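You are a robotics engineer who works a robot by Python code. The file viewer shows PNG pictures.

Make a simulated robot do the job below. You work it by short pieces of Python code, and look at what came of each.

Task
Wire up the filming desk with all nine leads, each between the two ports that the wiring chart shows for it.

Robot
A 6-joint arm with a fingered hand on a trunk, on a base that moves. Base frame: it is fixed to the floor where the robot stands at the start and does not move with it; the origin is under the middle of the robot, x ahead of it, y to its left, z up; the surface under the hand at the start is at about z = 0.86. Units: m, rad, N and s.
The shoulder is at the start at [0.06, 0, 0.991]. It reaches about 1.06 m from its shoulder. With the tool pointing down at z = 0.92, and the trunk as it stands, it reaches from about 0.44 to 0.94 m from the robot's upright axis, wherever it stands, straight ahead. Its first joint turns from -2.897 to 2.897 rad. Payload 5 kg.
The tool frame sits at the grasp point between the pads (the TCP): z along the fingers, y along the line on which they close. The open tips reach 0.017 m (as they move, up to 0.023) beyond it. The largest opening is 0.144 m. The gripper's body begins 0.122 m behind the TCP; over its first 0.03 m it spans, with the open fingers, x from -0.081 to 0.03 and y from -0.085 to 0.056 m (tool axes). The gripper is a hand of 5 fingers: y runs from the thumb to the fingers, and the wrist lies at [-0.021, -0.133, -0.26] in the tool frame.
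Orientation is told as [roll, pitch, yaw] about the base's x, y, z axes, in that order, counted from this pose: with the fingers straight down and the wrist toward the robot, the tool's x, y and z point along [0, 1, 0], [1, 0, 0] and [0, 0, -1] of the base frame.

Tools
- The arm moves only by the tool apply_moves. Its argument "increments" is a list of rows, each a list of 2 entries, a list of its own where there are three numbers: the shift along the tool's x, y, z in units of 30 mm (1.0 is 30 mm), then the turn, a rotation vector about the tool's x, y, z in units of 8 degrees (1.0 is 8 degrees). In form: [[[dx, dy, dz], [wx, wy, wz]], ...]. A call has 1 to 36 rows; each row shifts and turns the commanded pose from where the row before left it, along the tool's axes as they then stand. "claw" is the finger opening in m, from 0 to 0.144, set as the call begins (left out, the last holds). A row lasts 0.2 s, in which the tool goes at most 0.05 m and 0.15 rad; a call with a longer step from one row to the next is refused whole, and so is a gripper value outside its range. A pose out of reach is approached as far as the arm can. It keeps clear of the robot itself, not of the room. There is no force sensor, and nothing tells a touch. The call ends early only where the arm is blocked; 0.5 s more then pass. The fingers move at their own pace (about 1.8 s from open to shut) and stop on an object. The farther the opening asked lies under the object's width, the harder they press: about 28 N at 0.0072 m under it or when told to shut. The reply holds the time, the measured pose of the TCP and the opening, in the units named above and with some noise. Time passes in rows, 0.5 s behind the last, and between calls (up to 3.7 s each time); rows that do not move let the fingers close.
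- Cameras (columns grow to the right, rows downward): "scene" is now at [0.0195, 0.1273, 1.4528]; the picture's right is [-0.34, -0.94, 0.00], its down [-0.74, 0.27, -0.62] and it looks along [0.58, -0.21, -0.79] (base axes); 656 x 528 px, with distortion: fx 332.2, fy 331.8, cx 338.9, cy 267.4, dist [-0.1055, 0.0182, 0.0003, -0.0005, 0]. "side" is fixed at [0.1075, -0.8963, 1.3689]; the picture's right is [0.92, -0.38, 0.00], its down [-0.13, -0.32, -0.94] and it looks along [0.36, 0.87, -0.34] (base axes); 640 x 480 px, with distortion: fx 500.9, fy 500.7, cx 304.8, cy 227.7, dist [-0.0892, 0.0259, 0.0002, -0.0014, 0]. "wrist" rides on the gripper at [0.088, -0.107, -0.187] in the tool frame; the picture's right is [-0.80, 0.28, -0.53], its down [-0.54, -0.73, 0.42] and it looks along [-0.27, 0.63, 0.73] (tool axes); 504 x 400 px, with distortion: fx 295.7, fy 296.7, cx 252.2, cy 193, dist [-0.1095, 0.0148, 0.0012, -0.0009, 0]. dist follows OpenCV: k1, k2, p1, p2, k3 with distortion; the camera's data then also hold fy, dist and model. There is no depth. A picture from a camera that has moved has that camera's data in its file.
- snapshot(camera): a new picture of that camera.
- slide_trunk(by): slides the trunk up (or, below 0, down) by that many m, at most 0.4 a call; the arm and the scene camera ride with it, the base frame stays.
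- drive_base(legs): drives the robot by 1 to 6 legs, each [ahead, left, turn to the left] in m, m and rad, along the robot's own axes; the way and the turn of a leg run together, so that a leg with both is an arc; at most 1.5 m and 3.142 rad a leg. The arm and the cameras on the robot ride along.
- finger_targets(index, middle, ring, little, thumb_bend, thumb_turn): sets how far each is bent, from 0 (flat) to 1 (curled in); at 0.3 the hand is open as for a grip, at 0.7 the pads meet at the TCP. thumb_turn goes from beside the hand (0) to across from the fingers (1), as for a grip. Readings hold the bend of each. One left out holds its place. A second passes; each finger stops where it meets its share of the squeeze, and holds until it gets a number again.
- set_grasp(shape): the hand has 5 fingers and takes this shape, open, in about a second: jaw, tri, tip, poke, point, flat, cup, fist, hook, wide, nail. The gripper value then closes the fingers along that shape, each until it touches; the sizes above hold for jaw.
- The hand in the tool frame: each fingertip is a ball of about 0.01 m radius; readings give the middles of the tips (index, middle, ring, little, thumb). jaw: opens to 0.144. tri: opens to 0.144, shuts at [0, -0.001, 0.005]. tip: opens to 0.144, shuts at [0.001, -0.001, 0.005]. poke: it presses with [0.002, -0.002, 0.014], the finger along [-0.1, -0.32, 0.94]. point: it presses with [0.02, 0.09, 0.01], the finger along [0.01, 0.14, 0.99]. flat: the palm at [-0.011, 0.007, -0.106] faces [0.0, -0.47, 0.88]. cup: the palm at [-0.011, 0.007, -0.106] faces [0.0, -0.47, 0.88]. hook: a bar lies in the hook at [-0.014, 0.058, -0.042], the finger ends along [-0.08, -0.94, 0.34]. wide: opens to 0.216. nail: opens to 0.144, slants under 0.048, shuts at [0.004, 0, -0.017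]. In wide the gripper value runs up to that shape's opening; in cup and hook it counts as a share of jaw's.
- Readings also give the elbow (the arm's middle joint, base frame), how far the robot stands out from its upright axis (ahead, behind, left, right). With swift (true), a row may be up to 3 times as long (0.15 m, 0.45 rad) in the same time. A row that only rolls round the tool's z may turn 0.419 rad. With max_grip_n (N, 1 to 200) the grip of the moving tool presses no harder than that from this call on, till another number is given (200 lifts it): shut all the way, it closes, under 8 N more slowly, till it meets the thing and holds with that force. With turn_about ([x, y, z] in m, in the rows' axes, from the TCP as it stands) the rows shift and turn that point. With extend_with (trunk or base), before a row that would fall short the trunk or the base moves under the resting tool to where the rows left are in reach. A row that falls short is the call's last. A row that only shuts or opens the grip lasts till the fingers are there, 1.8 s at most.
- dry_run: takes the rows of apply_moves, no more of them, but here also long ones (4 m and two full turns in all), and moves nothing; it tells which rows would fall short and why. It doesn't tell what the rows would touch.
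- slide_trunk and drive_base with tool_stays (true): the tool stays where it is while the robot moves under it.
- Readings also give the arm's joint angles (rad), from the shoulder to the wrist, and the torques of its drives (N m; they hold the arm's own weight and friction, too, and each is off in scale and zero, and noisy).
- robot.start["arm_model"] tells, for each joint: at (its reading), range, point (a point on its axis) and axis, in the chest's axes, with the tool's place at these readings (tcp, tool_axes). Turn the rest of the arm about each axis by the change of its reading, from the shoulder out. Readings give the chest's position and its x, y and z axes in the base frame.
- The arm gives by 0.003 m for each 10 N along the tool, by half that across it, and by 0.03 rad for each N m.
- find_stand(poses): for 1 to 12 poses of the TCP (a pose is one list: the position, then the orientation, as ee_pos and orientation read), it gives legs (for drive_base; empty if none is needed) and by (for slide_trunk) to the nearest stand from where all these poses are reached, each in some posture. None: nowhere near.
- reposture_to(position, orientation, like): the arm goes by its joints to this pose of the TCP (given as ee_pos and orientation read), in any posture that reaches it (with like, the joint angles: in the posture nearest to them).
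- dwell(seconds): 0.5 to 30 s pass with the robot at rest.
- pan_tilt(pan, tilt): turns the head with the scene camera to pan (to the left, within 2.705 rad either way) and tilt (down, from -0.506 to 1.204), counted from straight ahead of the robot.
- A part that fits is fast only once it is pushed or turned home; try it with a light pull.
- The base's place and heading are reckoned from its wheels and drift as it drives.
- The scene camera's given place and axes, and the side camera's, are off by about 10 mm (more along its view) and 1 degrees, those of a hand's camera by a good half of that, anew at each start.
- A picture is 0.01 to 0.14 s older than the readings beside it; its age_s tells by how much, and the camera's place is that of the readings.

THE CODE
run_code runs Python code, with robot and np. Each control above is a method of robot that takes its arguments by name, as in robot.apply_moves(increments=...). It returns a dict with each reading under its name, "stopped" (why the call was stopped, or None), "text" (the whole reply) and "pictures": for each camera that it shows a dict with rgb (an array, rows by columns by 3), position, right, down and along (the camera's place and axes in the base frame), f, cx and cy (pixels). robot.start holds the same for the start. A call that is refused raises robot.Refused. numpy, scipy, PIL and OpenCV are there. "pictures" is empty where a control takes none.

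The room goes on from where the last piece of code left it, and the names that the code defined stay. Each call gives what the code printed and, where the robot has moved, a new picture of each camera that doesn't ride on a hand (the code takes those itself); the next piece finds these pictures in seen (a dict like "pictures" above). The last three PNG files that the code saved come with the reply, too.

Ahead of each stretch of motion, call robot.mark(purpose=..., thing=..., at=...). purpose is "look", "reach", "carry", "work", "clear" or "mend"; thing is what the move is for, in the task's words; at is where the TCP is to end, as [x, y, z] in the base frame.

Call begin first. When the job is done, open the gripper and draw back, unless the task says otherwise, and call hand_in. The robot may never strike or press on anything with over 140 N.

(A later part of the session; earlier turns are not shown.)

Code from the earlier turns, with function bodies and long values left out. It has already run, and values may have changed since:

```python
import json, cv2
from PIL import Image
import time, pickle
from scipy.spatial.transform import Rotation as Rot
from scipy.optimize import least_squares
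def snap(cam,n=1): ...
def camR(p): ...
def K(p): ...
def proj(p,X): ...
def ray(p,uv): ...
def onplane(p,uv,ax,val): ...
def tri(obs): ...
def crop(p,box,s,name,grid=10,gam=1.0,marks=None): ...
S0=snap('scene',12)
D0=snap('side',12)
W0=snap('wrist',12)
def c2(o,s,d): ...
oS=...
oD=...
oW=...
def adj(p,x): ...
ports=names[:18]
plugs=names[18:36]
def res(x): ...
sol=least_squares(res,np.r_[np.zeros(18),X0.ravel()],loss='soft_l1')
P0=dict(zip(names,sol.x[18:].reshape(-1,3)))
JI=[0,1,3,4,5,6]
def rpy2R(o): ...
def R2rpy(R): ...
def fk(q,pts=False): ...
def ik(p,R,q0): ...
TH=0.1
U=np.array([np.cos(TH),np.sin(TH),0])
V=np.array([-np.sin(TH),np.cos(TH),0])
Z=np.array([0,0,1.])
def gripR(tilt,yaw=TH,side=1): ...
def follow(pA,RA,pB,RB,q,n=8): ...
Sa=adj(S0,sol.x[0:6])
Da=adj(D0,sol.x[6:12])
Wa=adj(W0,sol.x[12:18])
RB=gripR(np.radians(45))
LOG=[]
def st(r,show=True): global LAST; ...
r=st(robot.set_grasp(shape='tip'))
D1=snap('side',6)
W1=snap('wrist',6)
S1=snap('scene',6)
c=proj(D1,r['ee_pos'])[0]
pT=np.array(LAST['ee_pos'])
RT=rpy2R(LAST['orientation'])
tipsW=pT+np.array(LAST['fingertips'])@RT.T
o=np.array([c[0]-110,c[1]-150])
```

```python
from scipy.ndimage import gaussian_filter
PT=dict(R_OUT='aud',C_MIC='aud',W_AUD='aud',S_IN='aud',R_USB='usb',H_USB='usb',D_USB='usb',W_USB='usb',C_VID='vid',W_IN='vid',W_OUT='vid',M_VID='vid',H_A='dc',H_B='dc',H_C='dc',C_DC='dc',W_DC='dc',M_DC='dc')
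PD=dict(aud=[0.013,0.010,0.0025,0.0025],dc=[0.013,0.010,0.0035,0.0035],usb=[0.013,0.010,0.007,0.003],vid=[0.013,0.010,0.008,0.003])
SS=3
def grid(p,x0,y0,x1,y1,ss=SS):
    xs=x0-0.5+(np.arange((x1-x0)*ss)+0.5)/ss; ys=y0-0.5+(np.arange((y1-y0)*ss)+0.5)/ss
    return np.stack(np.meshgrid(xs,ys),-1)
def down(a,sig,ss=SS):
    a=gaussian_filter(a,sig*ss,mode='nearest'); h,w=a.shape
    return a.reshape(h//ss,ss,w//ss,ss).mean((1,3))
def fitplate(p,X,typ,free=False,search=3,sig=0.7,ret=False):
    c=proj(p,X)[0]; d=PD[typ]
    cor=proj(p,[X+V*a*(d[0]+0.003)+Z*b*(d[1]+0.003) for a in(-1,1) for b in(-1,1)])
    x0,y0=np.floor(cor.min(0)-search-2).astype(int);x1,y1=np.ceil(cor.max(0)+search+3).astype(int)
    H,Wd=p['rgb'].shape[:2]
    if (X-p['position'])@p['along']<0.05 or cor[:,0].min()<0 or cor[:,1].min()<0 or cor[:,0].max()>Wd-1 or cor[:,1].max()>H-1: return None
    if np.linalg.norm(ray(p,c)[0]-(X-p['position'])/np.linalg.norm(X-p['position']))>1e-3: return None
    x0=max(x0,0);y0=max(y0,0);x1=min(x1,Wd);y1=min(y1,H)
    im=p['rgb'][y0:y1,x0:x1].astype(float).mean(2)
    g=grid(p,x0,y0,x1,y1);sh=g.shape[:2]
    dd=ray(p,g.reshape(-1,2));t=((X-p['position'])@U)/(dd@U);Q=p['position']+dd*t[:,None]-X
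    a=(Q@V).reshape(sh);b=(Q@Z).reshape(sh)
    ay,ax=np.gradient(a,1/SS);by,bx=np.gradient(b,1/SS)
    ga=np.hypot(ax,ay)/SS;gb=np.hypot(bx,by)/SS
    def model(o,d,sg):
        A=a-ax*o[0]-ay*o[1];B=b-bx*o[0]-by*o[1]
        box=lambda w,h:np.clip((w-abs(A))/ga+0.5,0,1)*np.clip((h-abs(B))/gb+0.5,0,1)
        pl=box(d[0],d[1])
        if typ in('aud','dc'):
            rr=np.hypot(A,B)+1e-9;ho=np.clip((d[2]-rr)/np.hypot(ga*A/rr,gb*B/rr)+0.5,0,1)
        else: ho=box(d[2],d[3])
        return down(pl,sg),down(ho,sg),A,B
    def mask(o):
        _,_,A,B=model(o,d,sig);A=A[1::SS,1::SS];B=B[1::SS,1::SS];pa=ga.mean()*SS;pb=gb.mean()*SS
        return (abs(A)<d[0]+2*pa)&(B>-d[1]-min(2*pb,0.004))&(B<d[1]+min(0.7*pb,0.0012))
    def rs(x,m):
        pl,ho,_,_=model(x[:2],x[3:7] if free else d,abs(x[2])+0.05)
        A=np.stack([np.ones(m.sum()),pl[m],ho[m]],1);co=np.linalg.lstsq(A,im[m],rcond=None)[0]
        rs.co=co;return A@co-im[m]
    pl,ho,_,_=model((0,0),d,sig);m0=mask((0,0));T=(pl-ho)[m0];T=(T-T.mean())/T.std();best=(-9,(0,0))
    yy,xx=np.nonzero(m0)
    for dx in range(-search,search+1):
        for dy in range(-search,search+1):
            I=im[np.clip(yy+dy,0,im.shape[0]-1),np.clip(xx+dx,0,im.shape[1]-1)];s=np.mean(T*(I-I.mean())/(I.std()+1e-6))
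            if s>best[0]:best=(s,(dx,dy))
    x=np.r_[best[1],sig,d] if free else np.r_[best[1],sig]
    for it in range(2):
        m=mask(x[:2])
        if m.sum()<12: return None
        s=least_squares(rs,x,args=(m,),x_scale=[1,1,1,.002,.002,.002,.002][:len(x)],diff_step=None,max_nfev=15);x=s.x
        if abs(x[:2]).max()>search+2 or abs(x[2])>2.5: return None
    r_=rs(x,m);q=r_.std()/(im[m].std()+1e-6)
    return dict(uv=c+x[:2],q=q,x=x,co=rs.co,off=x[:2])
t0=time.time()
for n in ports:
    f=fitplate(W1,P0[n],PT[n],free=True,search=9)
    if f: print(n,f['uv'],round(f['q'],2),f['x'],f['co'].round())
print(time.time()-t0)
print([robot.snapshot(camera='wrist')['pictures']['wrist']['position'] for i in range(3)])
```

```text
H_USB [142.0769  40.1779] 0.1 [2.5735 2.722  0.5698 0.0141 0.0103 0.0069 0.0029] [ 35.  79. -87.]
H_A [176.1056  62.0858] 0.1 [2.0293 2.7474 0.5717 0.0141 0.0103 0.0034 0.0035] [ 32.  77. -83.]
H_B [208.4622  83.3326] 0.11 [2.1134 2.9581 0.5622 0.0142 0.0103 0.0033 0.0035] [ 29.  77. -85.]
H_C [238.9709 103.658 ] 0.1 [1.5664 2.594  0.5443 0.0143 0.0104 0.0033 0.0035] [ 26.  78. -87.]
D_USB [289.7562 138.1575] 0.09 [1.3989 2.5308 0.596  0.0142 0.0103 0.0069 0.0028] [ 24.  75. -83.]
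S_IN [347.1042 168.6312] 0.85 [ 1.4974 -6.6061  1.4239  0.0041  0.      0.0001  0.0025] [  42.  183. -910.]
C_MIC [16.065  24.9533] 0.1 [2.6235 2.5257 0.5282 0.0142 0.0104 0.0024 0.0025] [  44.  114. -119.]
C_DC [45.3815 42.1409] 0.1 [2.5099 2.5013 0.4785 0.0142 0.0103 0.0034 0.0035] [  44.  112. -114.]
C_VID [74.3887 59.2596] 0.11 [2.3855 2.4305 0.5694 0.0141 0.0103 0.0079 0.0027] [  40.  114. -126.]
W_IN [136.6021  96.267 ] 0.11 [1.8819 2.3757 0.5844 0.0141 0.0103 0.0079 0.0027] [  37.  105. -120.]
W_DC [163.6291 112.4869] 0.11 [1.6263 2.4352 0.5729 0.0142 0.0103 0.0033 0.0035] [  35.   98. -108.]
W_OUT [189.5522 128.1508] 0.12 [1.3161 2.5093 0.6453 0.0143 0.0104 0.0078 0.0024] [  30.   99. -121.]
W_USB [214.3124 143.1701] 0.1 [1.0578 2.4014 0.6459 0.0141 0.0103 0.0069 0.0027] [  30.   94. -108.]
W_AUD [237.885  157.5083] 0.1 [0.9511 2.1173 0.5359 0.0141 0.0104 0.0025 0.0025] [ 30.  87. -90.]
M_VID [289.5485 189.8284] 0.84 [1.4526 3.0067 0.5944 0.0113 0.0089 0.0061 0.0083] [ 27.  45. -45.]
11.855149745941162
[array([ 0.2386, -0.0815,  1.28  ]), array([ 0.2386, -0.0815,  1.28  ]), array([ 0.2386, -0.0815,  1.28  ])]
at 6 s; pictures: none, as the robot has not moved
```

```python
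PD=dict(aud=[0.0142,0.0103,0.0025,0.0025],dc=[0.0142,0.0103,0.0034,0.0034],usb=[0.0142,0.0103,0.0069,0.0029],vid=[0.0142,0.0103,0.0079,0.0027])
UP=['R_OUT','R_USB','H_USB','H_A','H_B','H_C','D_USB','S_IN']
DEV=['R','H','D','S','C','W','M']
VIEWS=[]
def mount(p,m,pre=None,nz=None):
    q=dict(p);R=camR(p);pos=p['position']+R@m[:3];R=R@Rot.from_rotvec(m[3:6]).as_matrix()
    if nz is not None: pos=pos+nz[:3];R=Rot.from_rotvec(nz[3:6]).as_matrix()@R
    if pre is not None:
        Rz=Rot.from_rotvec([0,0,pre[2]]).as_matrix();pos=Rz@pos+np.r_[pre[:2],0];R=Rz@R
    q['position']=pos;q['right'],q['down'],q['along']=R.T;q['f']=p['f']*(1+m[6]);q['fy']=p['fy']*(1+m[6]);q['cx']=p['cx']+m[7];q['cy']=p['cy']+m[8]
    return q
def addview(p,kind,guess,PP,pre=False,search=4,qmax=0.3,skip=(),tag=''):
    ob={}
    for n in ports:
        if n in skip: continue
        try: f=fitplate(guess,PP[n],PT[n],search=search,sig=0.6)
        except Exception as e: f=None
        if f and f['q']<qmax and f['co'][1]>25 and f['co'][2]<-0.4*f['co'][1]: ob[n]=(f['uv'],f['q'],f['off'])
    v=dict(p={k:x for k,x in p.items() if k!='rgb'},kind=kind,pre=pre,ob=ob,tag=tag);VIEWS.append(v);return v
def rackpts(x):
    th=x[0];u=np.array([np.cos(th),np.sin(th),0]);v=np.array([-np.sin(th),np.cos(th),0]);out={}
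    for i,n in enumerate(ports):
        d=DEV.index(n[0]);out[n]=u*(x[1]+x[22+d])+v*x[4+i]+Z*((x[3] if n in UP else x[2])+x[29+d])
    return out
KI=dict(wrist=0,side=1,scene=2)
BX=np.r_[0.1,0.597,0.9005,1.0016,[P0[n]@V for n in ports],np.zeros(14),np.zeros(27),np.zeros(3)]
NZ={}
def vcam(v,x,nz): k=KI[v['kind']];return mount(v['p'],x[36+9*k:45+9*k],x[63:66] if v['pre'] else None,nz)
def BA(sp=0.0005,sr=0.0015,verbose=True,sf=0.003,sc=1.0):
    global BX,PORT,U,V,TH
    from scipy.sparse import lil_matrix
    mv=[i for i,v in enumerate(VIEWS) if v['kind']!='side']
    x0=np.r_[BX,np.concatenate([NZ.get(i,np.zeros(6)) for i in mv])]
    def rs(x,det=False):
        P=rackpts(x);r=[];per=[]
        for i,v in enumerate(VIEWS):
            nz=x[66+6*mv.index(i):72+6*mv.index(i)] if i in mv else None
            if v['ob']:
                e=proj(vcam(v,x,nz),[P[n] for n in v['ob']])-np.array([o[0] for o in v['ob'].values()]);r.append(e.ravel()/0.12);per.append(e)
            else: per.append(np.zeros((1,2)))
        r.append(x[22:29]/0.0004);r.append(x[29:36]/0.0004)
        for k,s in enumerate((0.55,1,1)):
            m=x[36+9*k:45+9*k];r+=[m[:3]/(0.008*s),m[3:6]/(0.012*s),m[6:7]/sf,m[7:9]/sc]
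        r.append(x[63:66]/0.01)
        r.append((x[66:].reshape(-1,6)/np.array([sp]*3+[sr]*3)).ravel())
        return per if det else np.concatenate(r)
    s=least_squares(rs,x0,loss='soft_l1',f_scale=2.0,x_scale='jac',max_nfev=25)
    BX=s.x[:66].copy()
    for j,i in enumerate(mv): NZ[i]=s.x[66+6*j:72+6*j]
    PORT=rackpts(BX);TH=BX[0];U=np.array([np.cos(TH),np.sin(TH),0]);V=np.array([-np.sin(TH),np.cos(TH),0])
    if verbose:
        sd=np.sqrt(np.diag(np.linalg.pinv(s.jac.T@s.jac)))
        print('cost',round(s.cost,1),'rack',BX[:4],'sd',sd[:4]);print('v',BX[4:22]);print('du',BX[22:29],'dz',BX[29:36]);print(BX[36:63].reshape(3,9),BX[63:66]);print('sd wrist',sd[36:45])
        for i,(v,e) in enumerate(zip(VIEWS,rs(s.x,True))):
            if i>=len(VIEWS)-8: print(i,v['tag'],v['kind'],len(v['ob']),round(np.sqrt((e**2).mean()),3),NZ.get(i))
def cal(p,kind,nz=None): k=KI[kind];return mount(p,BX[36+9*k:45+9*k],None,nz)
t0=time.time()
addview(S0,'scene',Sa,P0,True,2,0.4,tag='S0');addview(D0,'side',Da,P0,False,2,0.4,tag='D0');addview(W0,'wrist',Wa,P0,True,2,0.4,tag='W0')
addview(W1,'wrist',W1,P0,False,6,0.3,tag='W1');addview(S1,'scene',S1,P0,False,8,0.35,tag='S1')
for v in VIEWS: print(v['tag'],{n:(o[2].round(1).tolist(),round(o[1],2)) for n,o in v['ob'].items()})
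BA();print(time.time()-t0)
```

```text
S0 {'R_OUT': ([-0.0, 0.1], np.float64(0.15)), 'R_USB': ([0.1, 0.2], np.float64(0.14)), 'H_USB': ([-0.1, -0.1], np.float64(0.18)), 'H_A': ([-0.1, 0.1], np.float64(0.18)), 'H_B': ([0.1, 0.1], np.float64(0.19)), 'H_C': ([-0.1, 0.0], np.float64(0.19)), 'D_USB': ([0.1, -0.1], np.float64(0.17)), 'S_IN': ([-0.2, -0.1], np.float64(0.11)), 'C_MIC': ([0.1, 0.1], np.float64(0.12)), 'C_DC': ([0.1, 0.0], np.float64(0.15)), 'C_VID': ([0.1, -0.0], np.float64(0.19)), 'W_IN': ([-0.0, 0.0], np.float64(0.19)), 'W_DC': ([0.1, 0.0], np.float64(0.15)), 'W_OUT': ([-0.0, 0.1], np.float64(0.18)), 'W_USB': ([-0.2, 0.2], np.float64(0.17)), 'W_AUD': ([-0.2, 0.1], np.float64(0.18)), 'M_VID': ([-0.0, -0.2], np.float64(0.16)), 'M_DC': ([-0.1, -0.0], np.float64(0.14))}
D0 {'R_OUT': ([-0.2, -0.2], np.float64(0.28)), 'R_USB': ([-0.2, -0.1], np.float64(0.19)), 'H_USB': ([0.1, 0.0], np.float64(0.15)), 'H_A': ([-0.2, -0.1], np.float64(0.13)), 'H_B': ([-0.0, 0.1], np.float64(0.11)), 'H_C': ([0.0, 0.0], np.float64(0.13)), 'D_USB': ([-0.3, -0.3], np.float64(0.1)), 'S_IN': ([-0.1, -0.0], np.float64(0.1)), 'C_MIC': ([-0.0, 0.1], np.float64(0.16)), 'C_DC': ([0.0, 0.1], np.float64(0.11)), 'C_VID': ([0.1, 0.1], np.float64(0.12)), 'W_IN': ([0.0, 0.1], np.float64(0.16)), 'W_DC': ([-0.3, -0.0], np.float64(0.1)), 'W_OUT': ([-0.3, 0.2], np.float64(0.11)), 'W_USB': ([-0.3, 0.1], np.float64(0.11)), 'W_AUD': ([-0.1, 0.0], np.float64(0.08)), 'M_VID': ([-0.0, -0.1], np.float64(0.11)), 'M_DC': ([-0.1, 0.1], np.float64(0.09))}
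W0 {'R_OUT': ([-0.0, -0.0], np.float64(0.15)), 'R_USB': ([-0.2, 0.3], np.float64(0.28)), 'H_USB': ([-0.1, -0.3], np.float64(0.15)), 'H_A': ([-0.4, -0.1], np.float64(0.1)), 'H_B': ([-0.2, 0.1], np.float64(0.14)), 'H_C': ([-0.3, -0.2], np.float64(0.15)), 'C_MIC': ([0.0, 0.2], np.float64(0.14)), 'C_DC': ([-0.0, 0.1], np.float64(0.15)), 'C_VID': ([0.0, 0.0], np.float64(0.19)), 'W_IN': ([-0.2, 0.1], np.float64(0.22)), 'W_DC': ([-0.3, 0.1], np.float64(0.14)), 'W_OUT': ([-0.4, 0.1], np.float64(0.2)), 'W_USB': ([-0.6, 0.1], np.float64(0.19)), 'W_AUD': ([-0.5, -0.2], np.float64(0.26))}
W1 {'H_USB': ([2.6, 2.7], np.float64(0.1)), 'H_A': ([2.0, 2.7], np.float64(0.1)), 'H_B': ([2.1, 3.0], np.float64(0.1)), 'H_C': ([1.6, 2.6], np.float64(0.09)), 'D_USB': ([1.4, 2.5], np.float64(0.08)), 'C_MIC': ([2.6, 2.5], np.float64(0.09)), 'C_DC': ([2.5, 2.5], np.float64(0.09)), 'C_VID': ([2.4, 2.4], np.float64(0.1)), 'W_IN': ([1.9, 2.4], np.float64(0.11)), 'W_DC': ([1.6, 2.4], np.float64(0.1)), 'W_OUT': ([1.3, 2.5], np.float64(0.11)), 'W_USB': ([1.1, 2.4], np.float64(0.1)), 'W_AUD': ([0.9, 2.1], np.float64(0.09))}
S1 {'R_OUT': ([6.0, 4.4], np.float64(0.15)), 'R_USB': ([6.1, 4.7], np.float64(0.19)), 'H_USB': ([6.3, 4.8], np.float64(0.21)), 'H_A': ([6.2, 4.9], np.float64(0.19)), 'H_B': ([6.7, 5.1], np.float64(0.18)), 'H_C': ([6.4, 5.1], np.float64(0.21)), 'C_MIC': ([5.7, 4.3], np.float64(0.2)), 'C_DC': ([5.7, 4.4], np.float64(0.19)), 'C_VID': ([5.8, 4.4], np.float64(0.21)), 'W_IN': ([5.8, 4.7], np.float64(0.2)), 'W_DC': ([5.9, 4.9], np.float64(0.17)), 'W_OUT': ([5.9, 5.1], np.float64(0.21)), 'W_USB': ([5.9, 5.2], np.float64(0.2)), 'W_AUD': ([5.8, 5.2], np.float64(0.2)), 'M_DC': ([6.3, 5.3], np.float64(0.15))}
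cost 9.2 rack [0.102  0.5947 0.9015 1.0025] sd [0.0046 0.0038 0.005  0.0045]
v [ 0.1586  0.1025 -0.0084 -0.0624 -0.1164 -0.1704 -0.2693 -0.3991  0.1809  0.1308  0.0808 -0.0292 -0.0792 -0.1292 -0.1791 -0.2291 -0.349  -0.4289]
du [ 0.0001  0.0001  0.      0.     -0.     -0.0002 -0.0001] dz [ 0. -0. -0.  0. -0. -0.  0.]
[[-0.0002  0.0017 -0.0009  0.0064 -0.0016 -0.0019 -0.0003 -0.2733  0.2859]
 [-0.0033  0.0061 -0.0011 -0.0071  0.0119  0.0038  0.0002 -0.0854 -0.0092]
 [-0.0026 -0.0079  0.0033  0.0049 -0.0116 -0.0055  0.0002  0.2162 -0.0488]] [-0.0019 -0.005   0.0016]
sd wrist [0.0035 0.0027 0.0031 0.004  0.0031 0.0033 0.0026 0.8241 0.8671]
0 S0 scene 18 0.029 [ 0.      0.0001 -0.0001  0.0003 -0.0001  0.0001]
1 D0 side 18 0.037 None
2 W0 wrist 14 0.034 [-0.     -0.0001  0.0001 -0.0002  0.0002  0.0003]
3 W1 wrist 13 0.024 [-0.      0.0001 -0.0001  0.0003 -0.0003  0.    ]
4 S1 scene 15 0.034 [ 0.     -0.0001  0.0001 -0.0002 -0.0001 -0.    ]
20.662100076675415
at 6 s; pictures: none, as the robot has not moved
```

```python
from scipy.spatial import ConvexHull
# dims: L,W,H,tipL,tipW,tipH,reliefL,reliefR
DIM=dict(aud=[0.028,0.011,0.011,0.014,0.0035,0.0035,0.010,0.0035],dc=[0.028,0.012,0.012,0.009,0.0055,0.0055,0.010,0.0035],usb=[0.028,0.017,0.009,0.011,0.012,0.0045,0.010,0.0035],vid=[0.028,0.021,0.011,0.009,0.014,0.004,0.010,0.0035])
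LT=dict(red='aud',wh='usb',bl='vid',pu='dc',gr='vid',te='usb',pi='dc',ye='aud');LT['or']='dc'
def ptype(n): return LT[n[:-1]]
ang=np.linspace(0,2*np.pi,12,endpoint=False)
def cyl(x0,x1,r0,r1=None):
    r1=r0 if r1 is None else r1
    return np.r_[np.c_[np.full(12,x0),r0*np.cos(ang),r0*np.sin(ang)],np.c_[np.full(12,x1),r1*np.cos(ang),r1*np.sin(ang)]]
def boxp(x0,x1,w,h): return np.array([[x,y,z] for x in(x0,x1) for y in(-w/2,w/2) for z in(-h/2,h/2)])
def cover(g,pts):
    try: eq=ConvexHull(pts).equations
    except Exception: return np.zeros(g.shape[:2])
    d=(g@eq[:,:2].T+eq[:,2]).max(-1)
    return np.clip(0.5-d*SS,0,1)
FACES=[(0,0),(0,1),(1,0),(1,1),(2,0),(2,1)]
def plugparts(typ,d):
    L,W,H,tl,tw,th,rl,rr=d
    return boxp(-L/2,L/2,W,H),(cyl(L/2,L/2+tl,tw/2) if typ in('aud','dc') else boxp(L/2,L/2+tl,tw,th)),cyl(-L/2-rl,-L/2,rr*0.8,rr),cyl(-L/2-rl-0.012,-L/2-rl,0.0021)
def render(p,g,c,R,typ,d,sig):
    B,T,Rl,Cb=plugparts(typ,d);pr=lambda X:proj(p,c+X@R.T)
    b=pr(B);body=cover(g,b);rel=np.maximum(cover(g,pr(Rl)),cover(g,pr(Cb)));tip=cover(g,pr(T))*(1-body)
    e=(p['position']-c)@R;fs=[]
    for ax in range(3):
        sg=np.sign(e[ax]);m=B[:,ax]*sg>0
        fs.append(cover(g,b[m]) if abs(e[ax])>d[ax]/2+0.002 else np.zeros_like(body))
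    tot=sum(fs)+1e-6;fs=[f/np.maximum(tot,1)*(1-rel) for f in fs]
    return [down(a,sig) for a in fs+[rel,tip]],np.maximum(body,rel)
class PV:
    def __init__(s,p,c,R,typ,m=4,excl=None,white=False,sig=0.6):
        s.p=p;s.typ=typ;s.sig=sig;s.white=white;d=DIM[typ];B,T,Rl,Cb=plugparts(typ,d)
        uv=proj(p,c+np.r_[B,T,Rl]@R.T);x0,y0=np.floor(uv.min(0)-m-2).astype(int);x1,y1=np.ceil(uv.max(0)+m+3).astype(int)
        H,W=p['rgb'].shape[:2];s.ok=x0>=-3 and y0>=-3 and x1<=W+3 and y1<=H+3
        if not s.ok: return
        x0=max(x0,0);y0=max(y0,0);x1=min(x1,W);y1=min(y1,H);s.box=(x0,y0,x1,y1)
        s.g=grid(p,x0,y0,x1,y1);s.im=p['rgb'][y0:y1,x0:x1].astype(float);G=s.g[1::SS,1::SS];s.G=G
        eq=ConvexHull(proj(p,c+np.r_[B,T,Rl[12:]]@R.T)).equations;dist=(G@eq[:,:2].T+eq[:,2]).max(-1);s.m=dist<m
        if excl is not None: s.m&=~excl(G)
        px=s.im[s.m];bg=np.median(s.im[(dist>m-1.5)&(dist<m+2)],0);bg/=np.linalg.norm(bg)
        ch=px-np.outer(px@bg,bg);h=ch[np.argsort(-np.linalg.norm(ch,axis=1))[:max(5,len(ch)//8)]].mean(0);h/=np.linalg.norm(h)
        s.ch=px@h;s.lum=px@np.array([.3,.59,.11]);xy=(G[s.m]-G[s.m].mean(0))/10;s.bg=np.c_[np.ones(len(xy)),xy]
    def res(s,c,R,d=None,keep=False):
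        d=DIM[s.typ] if d is None else d
        L,sil=render(s.p,s.g,c,R,s.typ,d,s.sig);A=np.stack([l[s.m] for l in L],1);out=1-A.sum(1)
        sh=np.stack([down(sil,k)[s.m]*out for k in(2.0,)],1)
        Al=np.c_[A,s.bg*out[:,None],sh];f=lambda A,y:A@np.linalg.solve(A.T@A+1e-3*np.eye(A.shape[1]),A.T@y)-y
        rl=f(Al,s.lum);rc=f(np.c_[A[:,:4],np.ones(len(A))],s.ch)
        if keep: s.rl,s.rc=rl,rc
        return np.r_[rl/(4 if s.white else 5),rc/(50 if s.white else 5)]
def Rz(a): return Rot.from_rotvec([0,0,a]).as_matrix()
def wire(p,c,R,typ,o,box,s,col=(255,255,0)):
    B,T,Rl,Cb=plugparts(typ,DIM[typ])
    for X in(B,T):
        uv=(proj(p,c+X@R.T)-box[:2])*s;h=ConvexHull(uv).vertices;cv2.polylines(o,[np.round(uv[h]*16).astype(np.int32)],True,col,1,cv2.LINE_AA,4)
def vc(i,p):
    q=vcam(VIEWS[i],BX,NZ.get(i));q['rgb']=p['rgb'];return q
CV0=[vc(0,S0),vc(1,D0),vc(2,W0),vc(3,W1),vc(4,S1)]
PL={}
for n in plugs:
    X=tri([(c_,o[n]) for c_,o in zip(CV0,(oS,oD,oW)) if n in o])[0];PL[n]=[X,0.08 if n[:2] not in('re','ye') else -0.03]
def views_for(n):
    out=[]
    for i,cv_ in enumerate(CV0):
        if i==2 and n not in oW: continue
        if i==3 and n[:2] in('re','pi','ye'): continue
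        if i==4 and n in('te2','pi1'): continue
        v=PV(cv_,PL[n][0],Rz(PL[n][1]),ptype(n),m=3,white=n[:2]=='wh')
        if v.ok: out.append(v)
    return out
t0=time.time()
for n in ('red1','red2','wh2','or2','bl1','te1'):
    typ=ptype(n);d0=np.array(DIM[typ])
    for it in range(2):
        vs=views_for(n)
        def f(x):
            d=d0.copy();d[:4]=x[4:8];d[6:8]=x[8:10]
            return np.concatenate([v.res(x[:3],Rz(x[3]),d) for v in vs])
        s=least_squares(f,np.r_[PL[n][0],PL[n][1],d0[:4],d0[6:8]] if it==0 else s.x,x_scale=[.001]*3+[.05]+[.001]*6,diff_step=None,max_nfev=12,loss='soft_l1')
        PL[n]=[s.x[:3],s.x[3]]
    print(n,len(vs),s.x[:4],s.x[4:]*1000,'bottom',round(s.x[2]-s.x[6]/2,4),round(np.sqrt(np.mean(s.fun**2)),2),round(time.time()-t0))
```

```text
red1 4 [ 0.4939  0.2617  0.8617 -0.0515] [26.5911 10.6266 10.495  13.7505  6.7534  4.0483] bottom 0.8564 1.95 19
red2 4 [ 0.492   0.2217  0.8623 -0.0459] [26.6928 10.6314 10.1348 13.6383  6.1976  4.3273] bottom 0.8573 1.95 37
wh2 5 [0.5047 0.1461 0.8634 0.0936] [27.4598 16.4905  6.8019  7.2107  7.8107  3.119 ] bottom 0.86 1.6 60
or2 5 [0.5235 0.0733 0.864  0.1153] [27.1698 12.0946  9.5306  8.3268  6.3012  3.9364] bottom 0.8592 1.76 82
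bl1 5 [0.5176 0.0246 0.8626 0.1113] [26.2932 19.7555  9.6173  8.7482  6.1991  4.4481] bottom 0.8577 1.71 104
te1 4 [ 0.5436 -0.2171  0.8624 -0.0368] [27.606  15.7093  8.7058  7.5948  6.7638  3.8797] bottom 0.858 1.25 123
at 6 s; pictures: none, as the robot has not moved
```

```python
DIM=dict(aud=[0.027,0.0106,0.0104,0.014,0.0035,0.0035,0.0065,0.004],dc=[0.027,0.012,0.011,0.009,0.0055,0.0055,0.0065,0.004],usb=[0.027,0.016,0.008,0.008,0.012,0.0045,0.0065,0.0037],vid=[0.027,0.020,0.010,0.0087,0.014,0.004,0.0065,0.004])
TILT=np.radians(42)
CMD=[np.array([0.3457,-0.1681,1.0935]),rpy2R([0,0.001,0.002])]
def meas(r=None):
    r=LAST if r is None else r
    return np.array(r['ee_pos']),rpy2R(r['orientation'])
def torows(poses,start):
    p,R=start;rows=[]
    for p2,R2 in poses:
        rows.append([(R.T@(p2-p)/0.03).round(5).tolist(),(Rot.from_matrix(R.T@R2).as_rotvec()/np.radians(8)).round(5).tolist()]);p,R=p2,R2
    return rows
def path(wps,step=0.03,rstep=0.13,start=None,smooth=True,ease=True,nmin=1):
    start=CMD if start is None else start
    W=[(start[0],start[1])]+[(np.array(p,float),R) for p,R in wps]
    P=[];Q=[]
    for (a,Ra),(b,Rb) in zip(W[:-1],W[1:]):
        rv=Rot.from_matrix(Rb@Ra.T).as_rotvec();n=max(2,int(20*max(np.linalg.norm(b-a)/step,np.linalg.norm(rv)/rstep)))
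        for s in np.arange(n)/n: P.append(a+(b-a)*s);Q.append(Rot.from_rotvec(rv*s).as_matrix()@Ra)
    P.append(W[-1][0]);Q.append(W[-1][1]);P=np.array(P);N=len(P)
    if smooth and len(wps)>1:
        P=np.array([P[i-k:i+k+1].mean(0) for i in range(N) for k in [min(10,i,N-1-i)]])
    n=max(nmin,int(np.ceil((N-1)/20*(1.25 if ease else 1))));t=np.arange(1,n+1)/n
    if ease: t=t-0.25*np.sin(2*np.pi*t)/(2*np.pi)*np.where(t>0.5,1,1)
    out=[]
    for s in t*(N-1):
        i=min(int(s),N-2);f=s-i;out.append((P[i]*(1-f)+P[i+1]*f,Rot.from_rotvec(f*Rot.from_matrix(Q[i+1]@Q[i].T).as_rotvec()).as_matrix()@Q[i]))
    return out
def run(poses,claw=None,show=True,**kw):
    global CMD
    rows=torows(poses,CMD)
    if claw is not None: kw['claw']=float(claw)
    r=robot.apply_moves(increments=rows,**kw);CMD=[poses[-1][0].copy(),poses[-1][1].copy()];st(r,False)
    p,R=meas();e=p-CMD[0];er=Rot.from_matrix(R@CMD[1].T).as_rotvec()
    if show or r['stopped']: print('t',r['t'],'stop',r['stopped'],'uvz',uvz(p),'err mm',(uvz(e,0)*1000).round(1),'rot',er.round(3),'w',r['gripper_width'],'\n   tips',r['fingertips'][0],r['fingertips'][4],'tau',r['joint torques'],'chestz',r['chest position'][2])
    return r
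def uvz(p,off=1): p=np.array(p);return np.stack([p@U-off*BX[1],p@V,p[...,2]],-1)
def W3(u,v,z): return U*(u+BX[1])+V*v+Z*z
def hold(n=1): return [(CMD[0].copy(),CMD[1].copy())]*n
PC=np.array([0,-0.001,0.005])
Rg=gripR(TILT,-0.046);tgt=np.array([0.492,0.2217,0.868])+np.array([-0.012,0,0.045])-Rg@PC
ps=path([(tgt,Rg)],step=0.035,rstep=0.118)
print(len(ps));d=robot.dry_run(increments=torows(ps,CMD));print(d['text'])
```

```text
19
would fall short: row 1, 2, 3, 4, 5, 6, 7, 8, 9, 10, 11, 12, 13, 14, 15, 16, 17, 18, 19 (row 1: the arm would meet the robot's body; short by 0.003 m and 0.017 rad; another posture of the arm reaches the last pose; with extend_with the robot looks for a place from which the rows are in reach)
fingertips at the last pose, as now bent (base frame): [[0.477, 0.144, 0.913], [0.427, 0.228, 0.952], [0.402, 0.236, 0.946], [0.385, 0.238, 0.941], [0.483, 0.303, 0.914]]
at 6 s; pictures: scene, side
```

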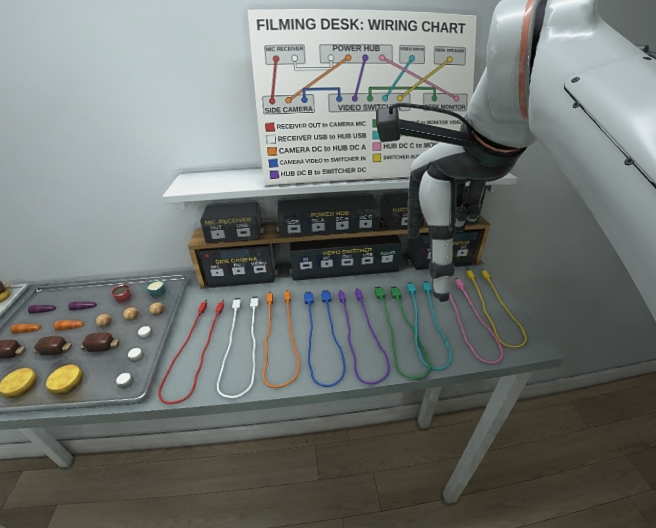

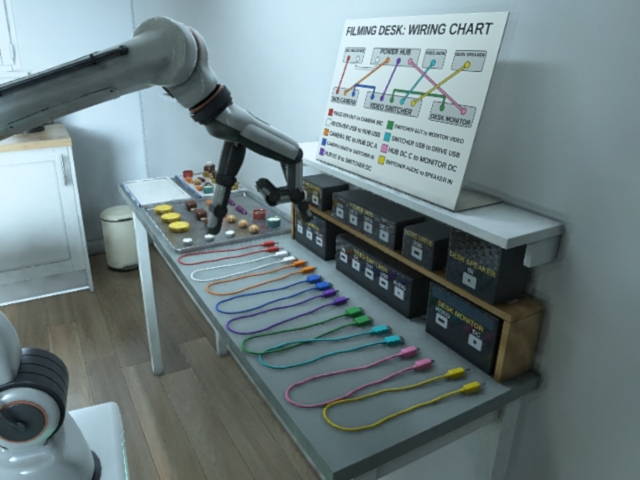

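```python
def jpath(ps):
    q=np.array(LAST['joint angles']);ch=np.array(LAST['chest position']);CA=np.array(LAST['chest axes']).T;out=[]
    for p,R in ps:
        q,e=ik(CA.T@(p-ch),CA.T@R,q);out.append(np.r_[q[JI],e])
    return np.array(out)
print(jpath(ps)[::3])
def dry(ps): 
    d=robot.dry_run(increments=torows(ps,CMD));return d['text'].split('\nfingertips')[0]
def slerp(Ra,Rb,s): return Rot.from_rotvec(s*Rot.from_matrix(Rb@Ra.T).as_rotvec()).as_matrix()@Ra
for mid,s in(((0.43,-0.17,1.0),0.1),((0.43,-0.2,1.0),0.3),((0.44,-0.12,0.99),0.2),((0.42,-0.25,1.02),0.4)):
    ps=path([(mid,slerp(CMD[1],Rg,s)),(tgt,Rg)],step=0.035,rstep=0.118)
    print(mid,len(ps),dry(ps))
for n in('red1','or1','pu1','ye2'):
    X=PL[n][0];print(n,robot.find_stand(poses=[list(X)+list(R2rpy(gripR(TILT,0.05)))])['text'])
```

```text
[[-0.0214 -0.4674  1.762  -0.4322  1.3958 -0.3055  0.    ]
 [-0.2654 -0.4888  1.8692 -0.6602  1.2757  0.26    0.    ]
 [-0.5526 -0.4203  1.9366 -1.0136  1.3003  0.9369  0.    ]
 [-0.7882 -0.2136  1.8953 -1.3112  1.4824  1.5299  0.    ]
 [-0.9196  0.0714  1.7184 -1.4597  1.7081  1.9122  0.    ]
 [-0.9788  0.342   1.4643 -1.5345  1.9175  2.1042  0.    ]
 [-1.0053  0.5881  1.1677 -1.6113  2.1255  2.1659  0.    ]]
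(0.43, -0.17, 1.0) 21 every row is in reach
(0.43, -0.2, 1.0) 21 would fall short: row 3, 4, 5, 6, 7, 8, 9, 10, 11, 12, 13, 14, 15, 16, 17, 18, 19, 20, 21 (row 3: the arm would meet the robot's body; short by 0.02 m and 0.07 rad; another posture of the arm reaches the last pose; with extend_with the robot looks for a place from which the rows are in reach)
(0.44, -0.12, 0.99) 20 every row is in reach
(0.42, -0.25, 1.02) 25 would fall short: row 2, 3, 4, 5, 6, 7, 8, 9, 10, 11, 12, 13, 14, 15, 16, 17, 18, 19, 20, 21, 22, 23, 24, 25 (row 2: the arm would meet the robot's body; short by 0.014 m and 0.07 rad; another posture of the arm reaches the last pose; with extend_with the robot looks for a place from which the rows are in reach)
red1 legs: [[0.075, 0.075, 0.0]]
by: 0.0
or1 legs: []
by: 0.0
pu1 legs: []
by: 0.0
ye2 legs: []
by: 0.0
at 6 s; pictures: scene, side
```

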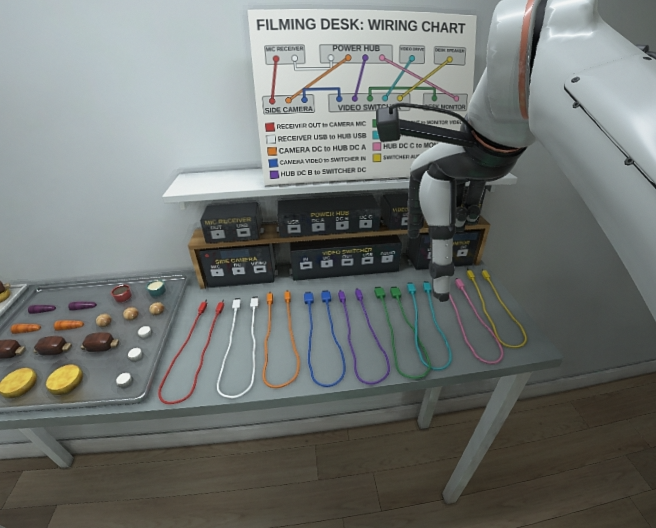

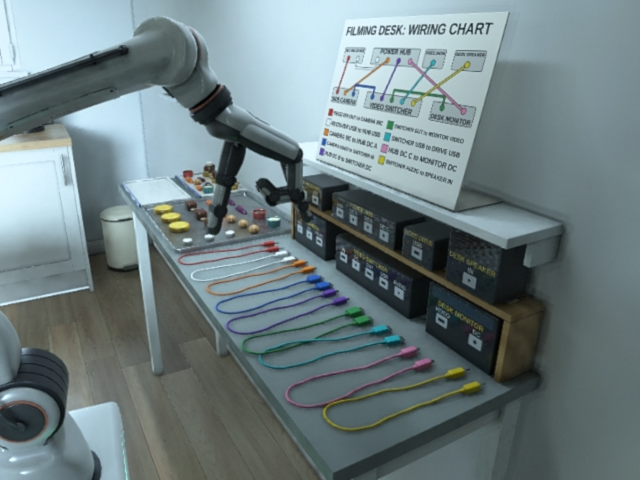

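```python
Rp=gripR(TILT,TH)
m1=(np.array([0.44,-0.12,0.99]),slerp(CMD[1],Rg,0.2))
base=[m1,(tgt,Rg)]
def tcp(pc,R): return np.array(pc)-R@PC
tests={'red2':[(tcp([0.492,0.2217,0.868],Rg),Rg)],'red1':[(tcp([0.494,0.262,0.868],Rg),Rg)],'MIC':[(tcp(PORT['C_MIC']-0.012*U,Rp),Rp)],'ROUT':[(tcp(PORT['R_OUT']-0.012*U,Rp),Rp)],
 'mid':[(tcp(W3(-0.14,-0.15,0.95),Rp),Rp),(tcp(W3(-0.14,-0.3,1.03),Rp),Rp),(tcp(W3(-0.12,-0.4,1.03),Rp),Rp),(tcp(PORT['S_IN']-0.012*U,Rp),Rp)],
 'ye2':[(tcp(W3(-0.14,-0.15,0.9),Rp),Rp),(tcp([0.588,-0.422,0.868],Rg),Rg)]}
for k,t in tests.items():
    print(k,dry(base+t));print(jpath(path(base+t,0.05,0.2))[-1])
```

```text
red2 every row is in reach
[-0.9896  0.6298  1.2121 -1.5515  2.0243  2.2798  0.    ]
red1 every row is in reach
[-1.0196  0.7541  1.0099 -1.6113  2.134   2.1765  0.    ]
MIC every row is in reach
[-0.9166  0.685   1.0418 -1.5315  1.8818  2.1296  0.    ]
ROUT every row is in reach
[-0.893   0.6394  0.8689 -1.6226  2.0422  1.8565  0.    ]
mid every row is in reach
[ 0.105   0.0439  1.6864 -1.0111  0.873   1.7962  0.    ]
ye2 every row is in reach
[ 0.2273  0.117   1.9375 -1.3084  0.6725  2.3072  0.    ]
at 6 s; pictures: scene, side
```

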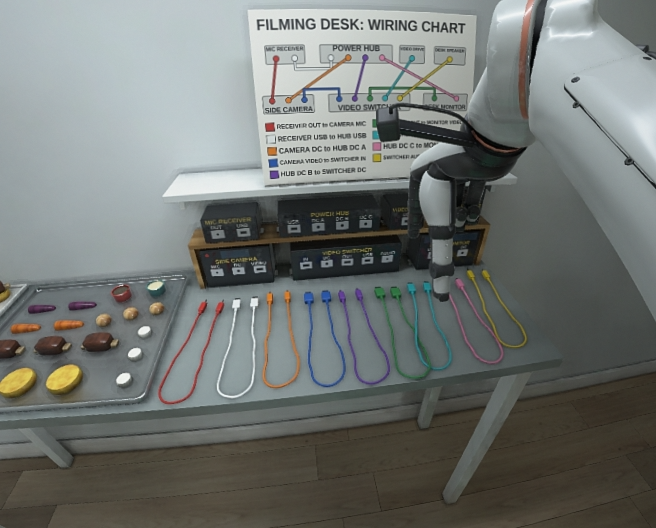

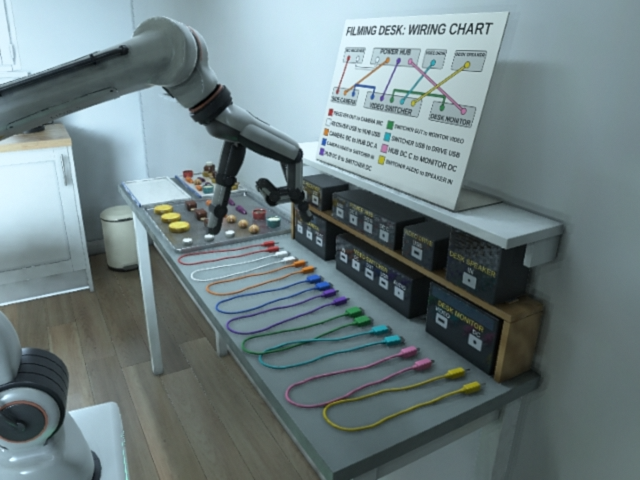

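```python
robot.mark(purpose='reach',thing='red lead, right plug',at=tgt.tolist())
ps=path(base,step=0.035,rstep=0.118)
r=run(ps,claw=0.018,max_grip_n=20)
print(r['text'])
W2=snap('wrist',4);D2=snap('side',4);S2=snap('scene',4)
crop(W2,(0,0,504,400),3,'a.png',gam=0.8,grid=20)
crop(D2,(130,100,350,290),6,'b.png',gam=0.7)
```

```text
t 11.2 stop None uvz [-0.0968  0.1709  0.9164] err mm [ 1.3 -0.3 -0.3] rot [ 0.001 -0.    -0.005] w 0.0187 
   tips [0.0003, 0.0174, 0.0068] [-0.0004, -0.0203, 0.0036] tau [0.26, -29.06, -0.12, -11.9, -2.53, -0.89, -0.04] chestz 0.8615
t: 11.2
ee_pos: [0.4779, 0.2207, 0.9164]
orientation: [0.733, 0.001, -1.622]
gripper_width: 0.0187
shape: tip
bend: [0.65, 0.93, 0.95, 0.96, 0.64, 1.0]
fingertips: [[0.0003, 0.0174, 0.0068], [-0.012, -0.0054, -0.0665], [-0.0348, -0.0098, -0.0772], [-0.0516, -0.0118, -0.0878], [-0.0004, -0.0203, 0.0036]]
joint angles: [-1.002, 0.585, 0.0, 1.171, -1.609, 2.124, 2.168]
joint torques: [0.26, -29.06, -0.12, -11.9, -2.53, -0.89, -0.04]
elbow: [0.0721, 0.0148, 1.1345]
joints allow a turn about the tool's z of: [1.222, -2.618]
trunk travel left (down, up): [-0.27, 0.32]
robot x, y, heading: [-0.1093, -0.1777, 0.004]
stands out: [0.61, 0.319, 0.604, 0.319]
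chest position: [-0.1091, -0.176, 0.8615]
chest axes: [[1.0, 0.0013, -0.0007], [-0.0013, 1.0, -0.0019], [0.0007, 0.0019, 1.0]]
head pan, tilt: [-0.052, 0.618]
at 11 s; pictures: scene, side, a.png, b.png
```

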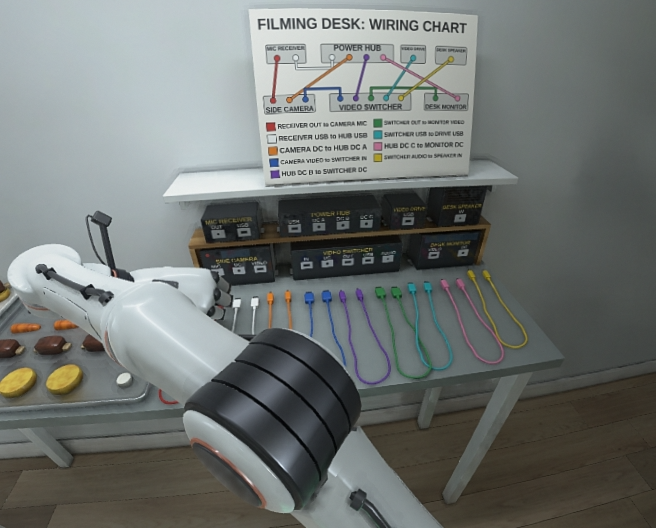

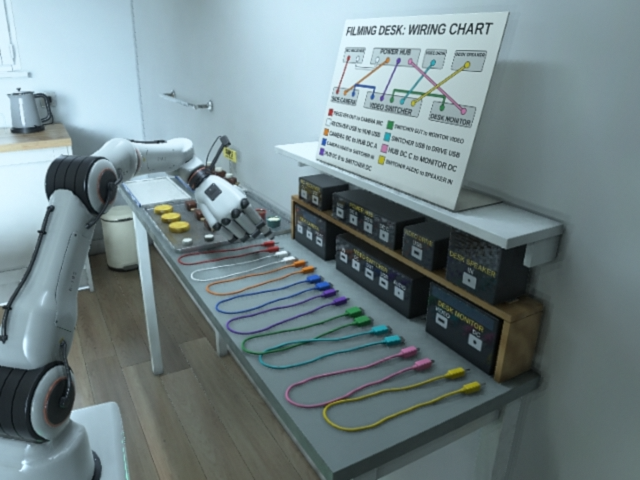

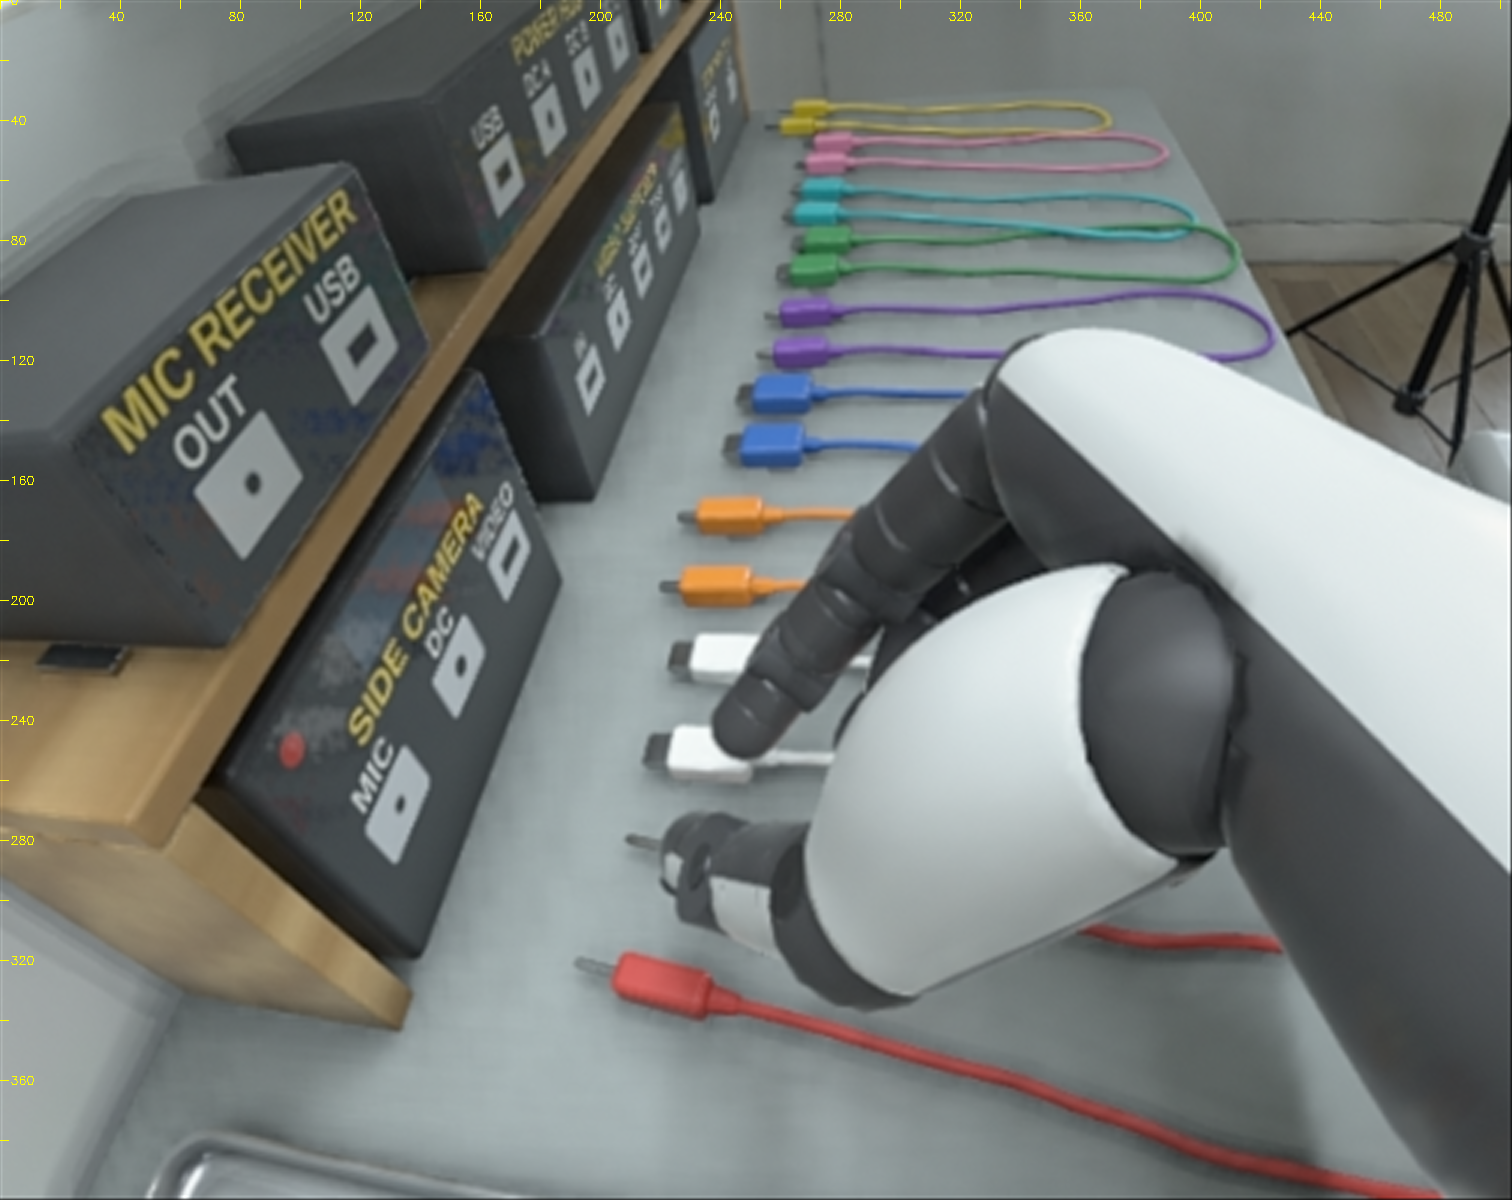

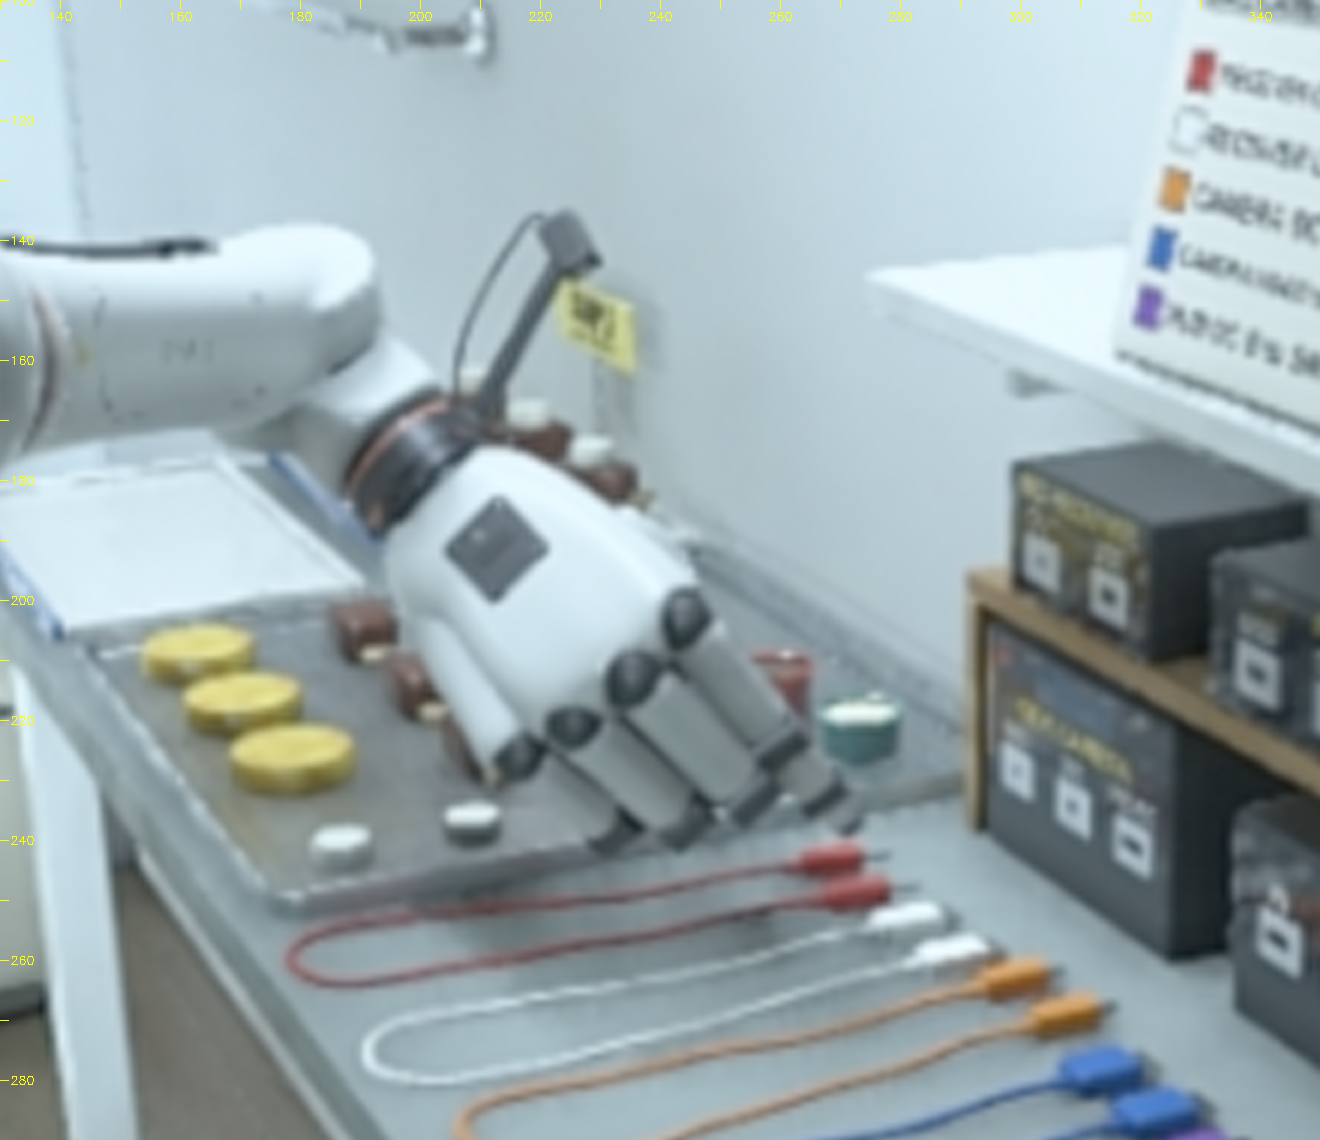

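```python
v=addview(W2,'wrist',cal(W2,'wrist'),PORT,False,5,0.3,tag='W2');print({n:(o[2].round(1).tolist(),round(float(o[1]),2)) for n,o in v['ob'].items()})
v=addview(S2,'scene',cal(S2,'scene'),PORT,False,3,0.3,skip=('C_MIC',),tag='S2');print({n:(o[2].round(1).tolist(),round(float(o[1]),2)) for n,o in v['ob'].items()})
BA()
def tipsW(r=None):
    r=LAST if r is None else r
    p,R=meas(r);return p+np.array(r['fingertips'])[[0,4]]@R.T
def circ(o,p,X,rad,box,s,col=(0,255,0)):
    d=X-p['position'];D=np.linalg.norm(d);d/=D;a=np.cross(d,[0,0,1.]);a/=np.linalg.norm(a);b=np.cross(d,a);t=np.linspace(0,2*np.pi,40)
    uv=(proj(p,X+rad*(np.outer(np.cos(t),a)+np.outer(np.sin(t),b)))-box[:2])*s;cv2.polylines(o,[np.round(uv*16).astype(np.int32)],True,col,1,cv2.LINE_AA,4)
w=cal(W2,'wrist');box=np.array([180,200,300,345]);o=crop(W2,box,9,None,gam=0.7)
for X in tipsW(): circ(o,w,X,0.01,box,9)
Image.fromarray(o).save('a.png')
w=cal(D2,'side');box=np.array([220,200,300,260]);o=crop(D2,box,14,None,gam=0.7)
for X in tipsW(): circ(o,w,X,0.01,box,14)
Image.fromarray(o).save('b.png')
```

```text
{'H_C': ([-6.6, -1.4], 0.12), 'W_DC': ([-6.9, -1.5], 0.16), 'W_OUT': ([-6.4, -1.3], 0.19), 'W_USB': ([-6.0, -1.0], 0.2), 'W_AUD': ([-5.8, -1.0], 0.09), 'M_VID': ([-5.0, -0.4], 0.26), 'M_DC': ([-4.7, -0.2], 0.16)}
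{'R_OUT': ([-0.0, 0.1], 0.18), 'R_USB': ([0.0, 0.2], 0.22), 'H_USB': ([-0.0, 0.2], 0.2), 'H_A': ([-0.0, 0.2], 0.19), 'H_B': ([0.0, 0.2], 0.19), 'H_C': ([0.0, 0.2], 0.17), 'D_USB': ([-0.0, 0.1], 0.17), 'S_IN': ([0.1, 0.2], 0.11), 'C_DC': ([-0.0, 0.1], 0.21), 'C_VID': ([-0.0, 0.1], 0.22), 'W_IN': ([0.0, 0.1], 0.21), 'W_DC': ([-0.0, 0.2], 0.2), 'W_OUT': ([-0.0, 0.2], 0.2), 'W_USB': ([-0.0, 0.2], 0.19), 'W_AUD': ([-0.0, 0.2], 0.2), 'M_VID': ([0.1, 0.2], 0.18), 'M_DC': ([0.1, 0.1], 0.14)}
cost 14.4 rack [0.1046 0.5976 0.9066 1.0076] sd [0.0032 0.0012 0.0033 0.003 ]
v [ 0.1543  0.0983 -0.0125 -0.0665 -0.1205 -0.1745 -0.2734 -0.4032  0.1766  0.1266  0.0766 -0.0334 -0.0834 -0.1333 -0.1832 -0.2333 -0.3531 -0.4331]
du [-0.0001 -0.0001 -0.     -0.0001  0.0001  0.      0.0001] dz [ 0. -0. -0.  0.  0. -0.  0.]
[[ 0.0054  0.0001 -0.001   0.0097 -0.0008 -0.0028 -0.0009 -0.336   0.5804]
 [ 0.0021  0.0036 -0.0041 -0.0056  0.0107  0.0003  0.0003 -0.0164  0.0276]
 [ 0.0009 -0.0126  0.0035  0.0083 -0.0141 -0.0067  0.0004  0.0838 -0.2587]] [-0.0027 -0.0042  0.0015]
sd wrist [0.0013 0.0017 0.0027 0.0028 0.0028 0.0027 0.0024 0.7402 0.864 ]
0 S0 scene 18 0.029 [ 0.      0.0002  0.0001  0.0005 -0.0008  0.0004]
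1 D0 side 18 0.038 None
2 W0 wrist 14 0.039 [-0.     -0.0002  0.0003 -0.0003  0.0002  0.0004]
3 W1 wrist 13 0.027 [-0.0001  0.0004 -0.0001  0.0007 -0.0001  0.0002]
4 S1 scene 15 0.031 [-0.     -0.0001 -0.     -0.0003  0.0004 -0.0003]
5 W2 wrist 7 0.045 [-0.0001 -0.0001 -0.0002 -0.0002  0.0003 -0.0004]
6 S2 scene 17 0.027 [ 0.0001 -0.0001 -0.0001 -0.0002  0.0001 -0.    ]
at 11 s; pictures: a.png, b.png
```

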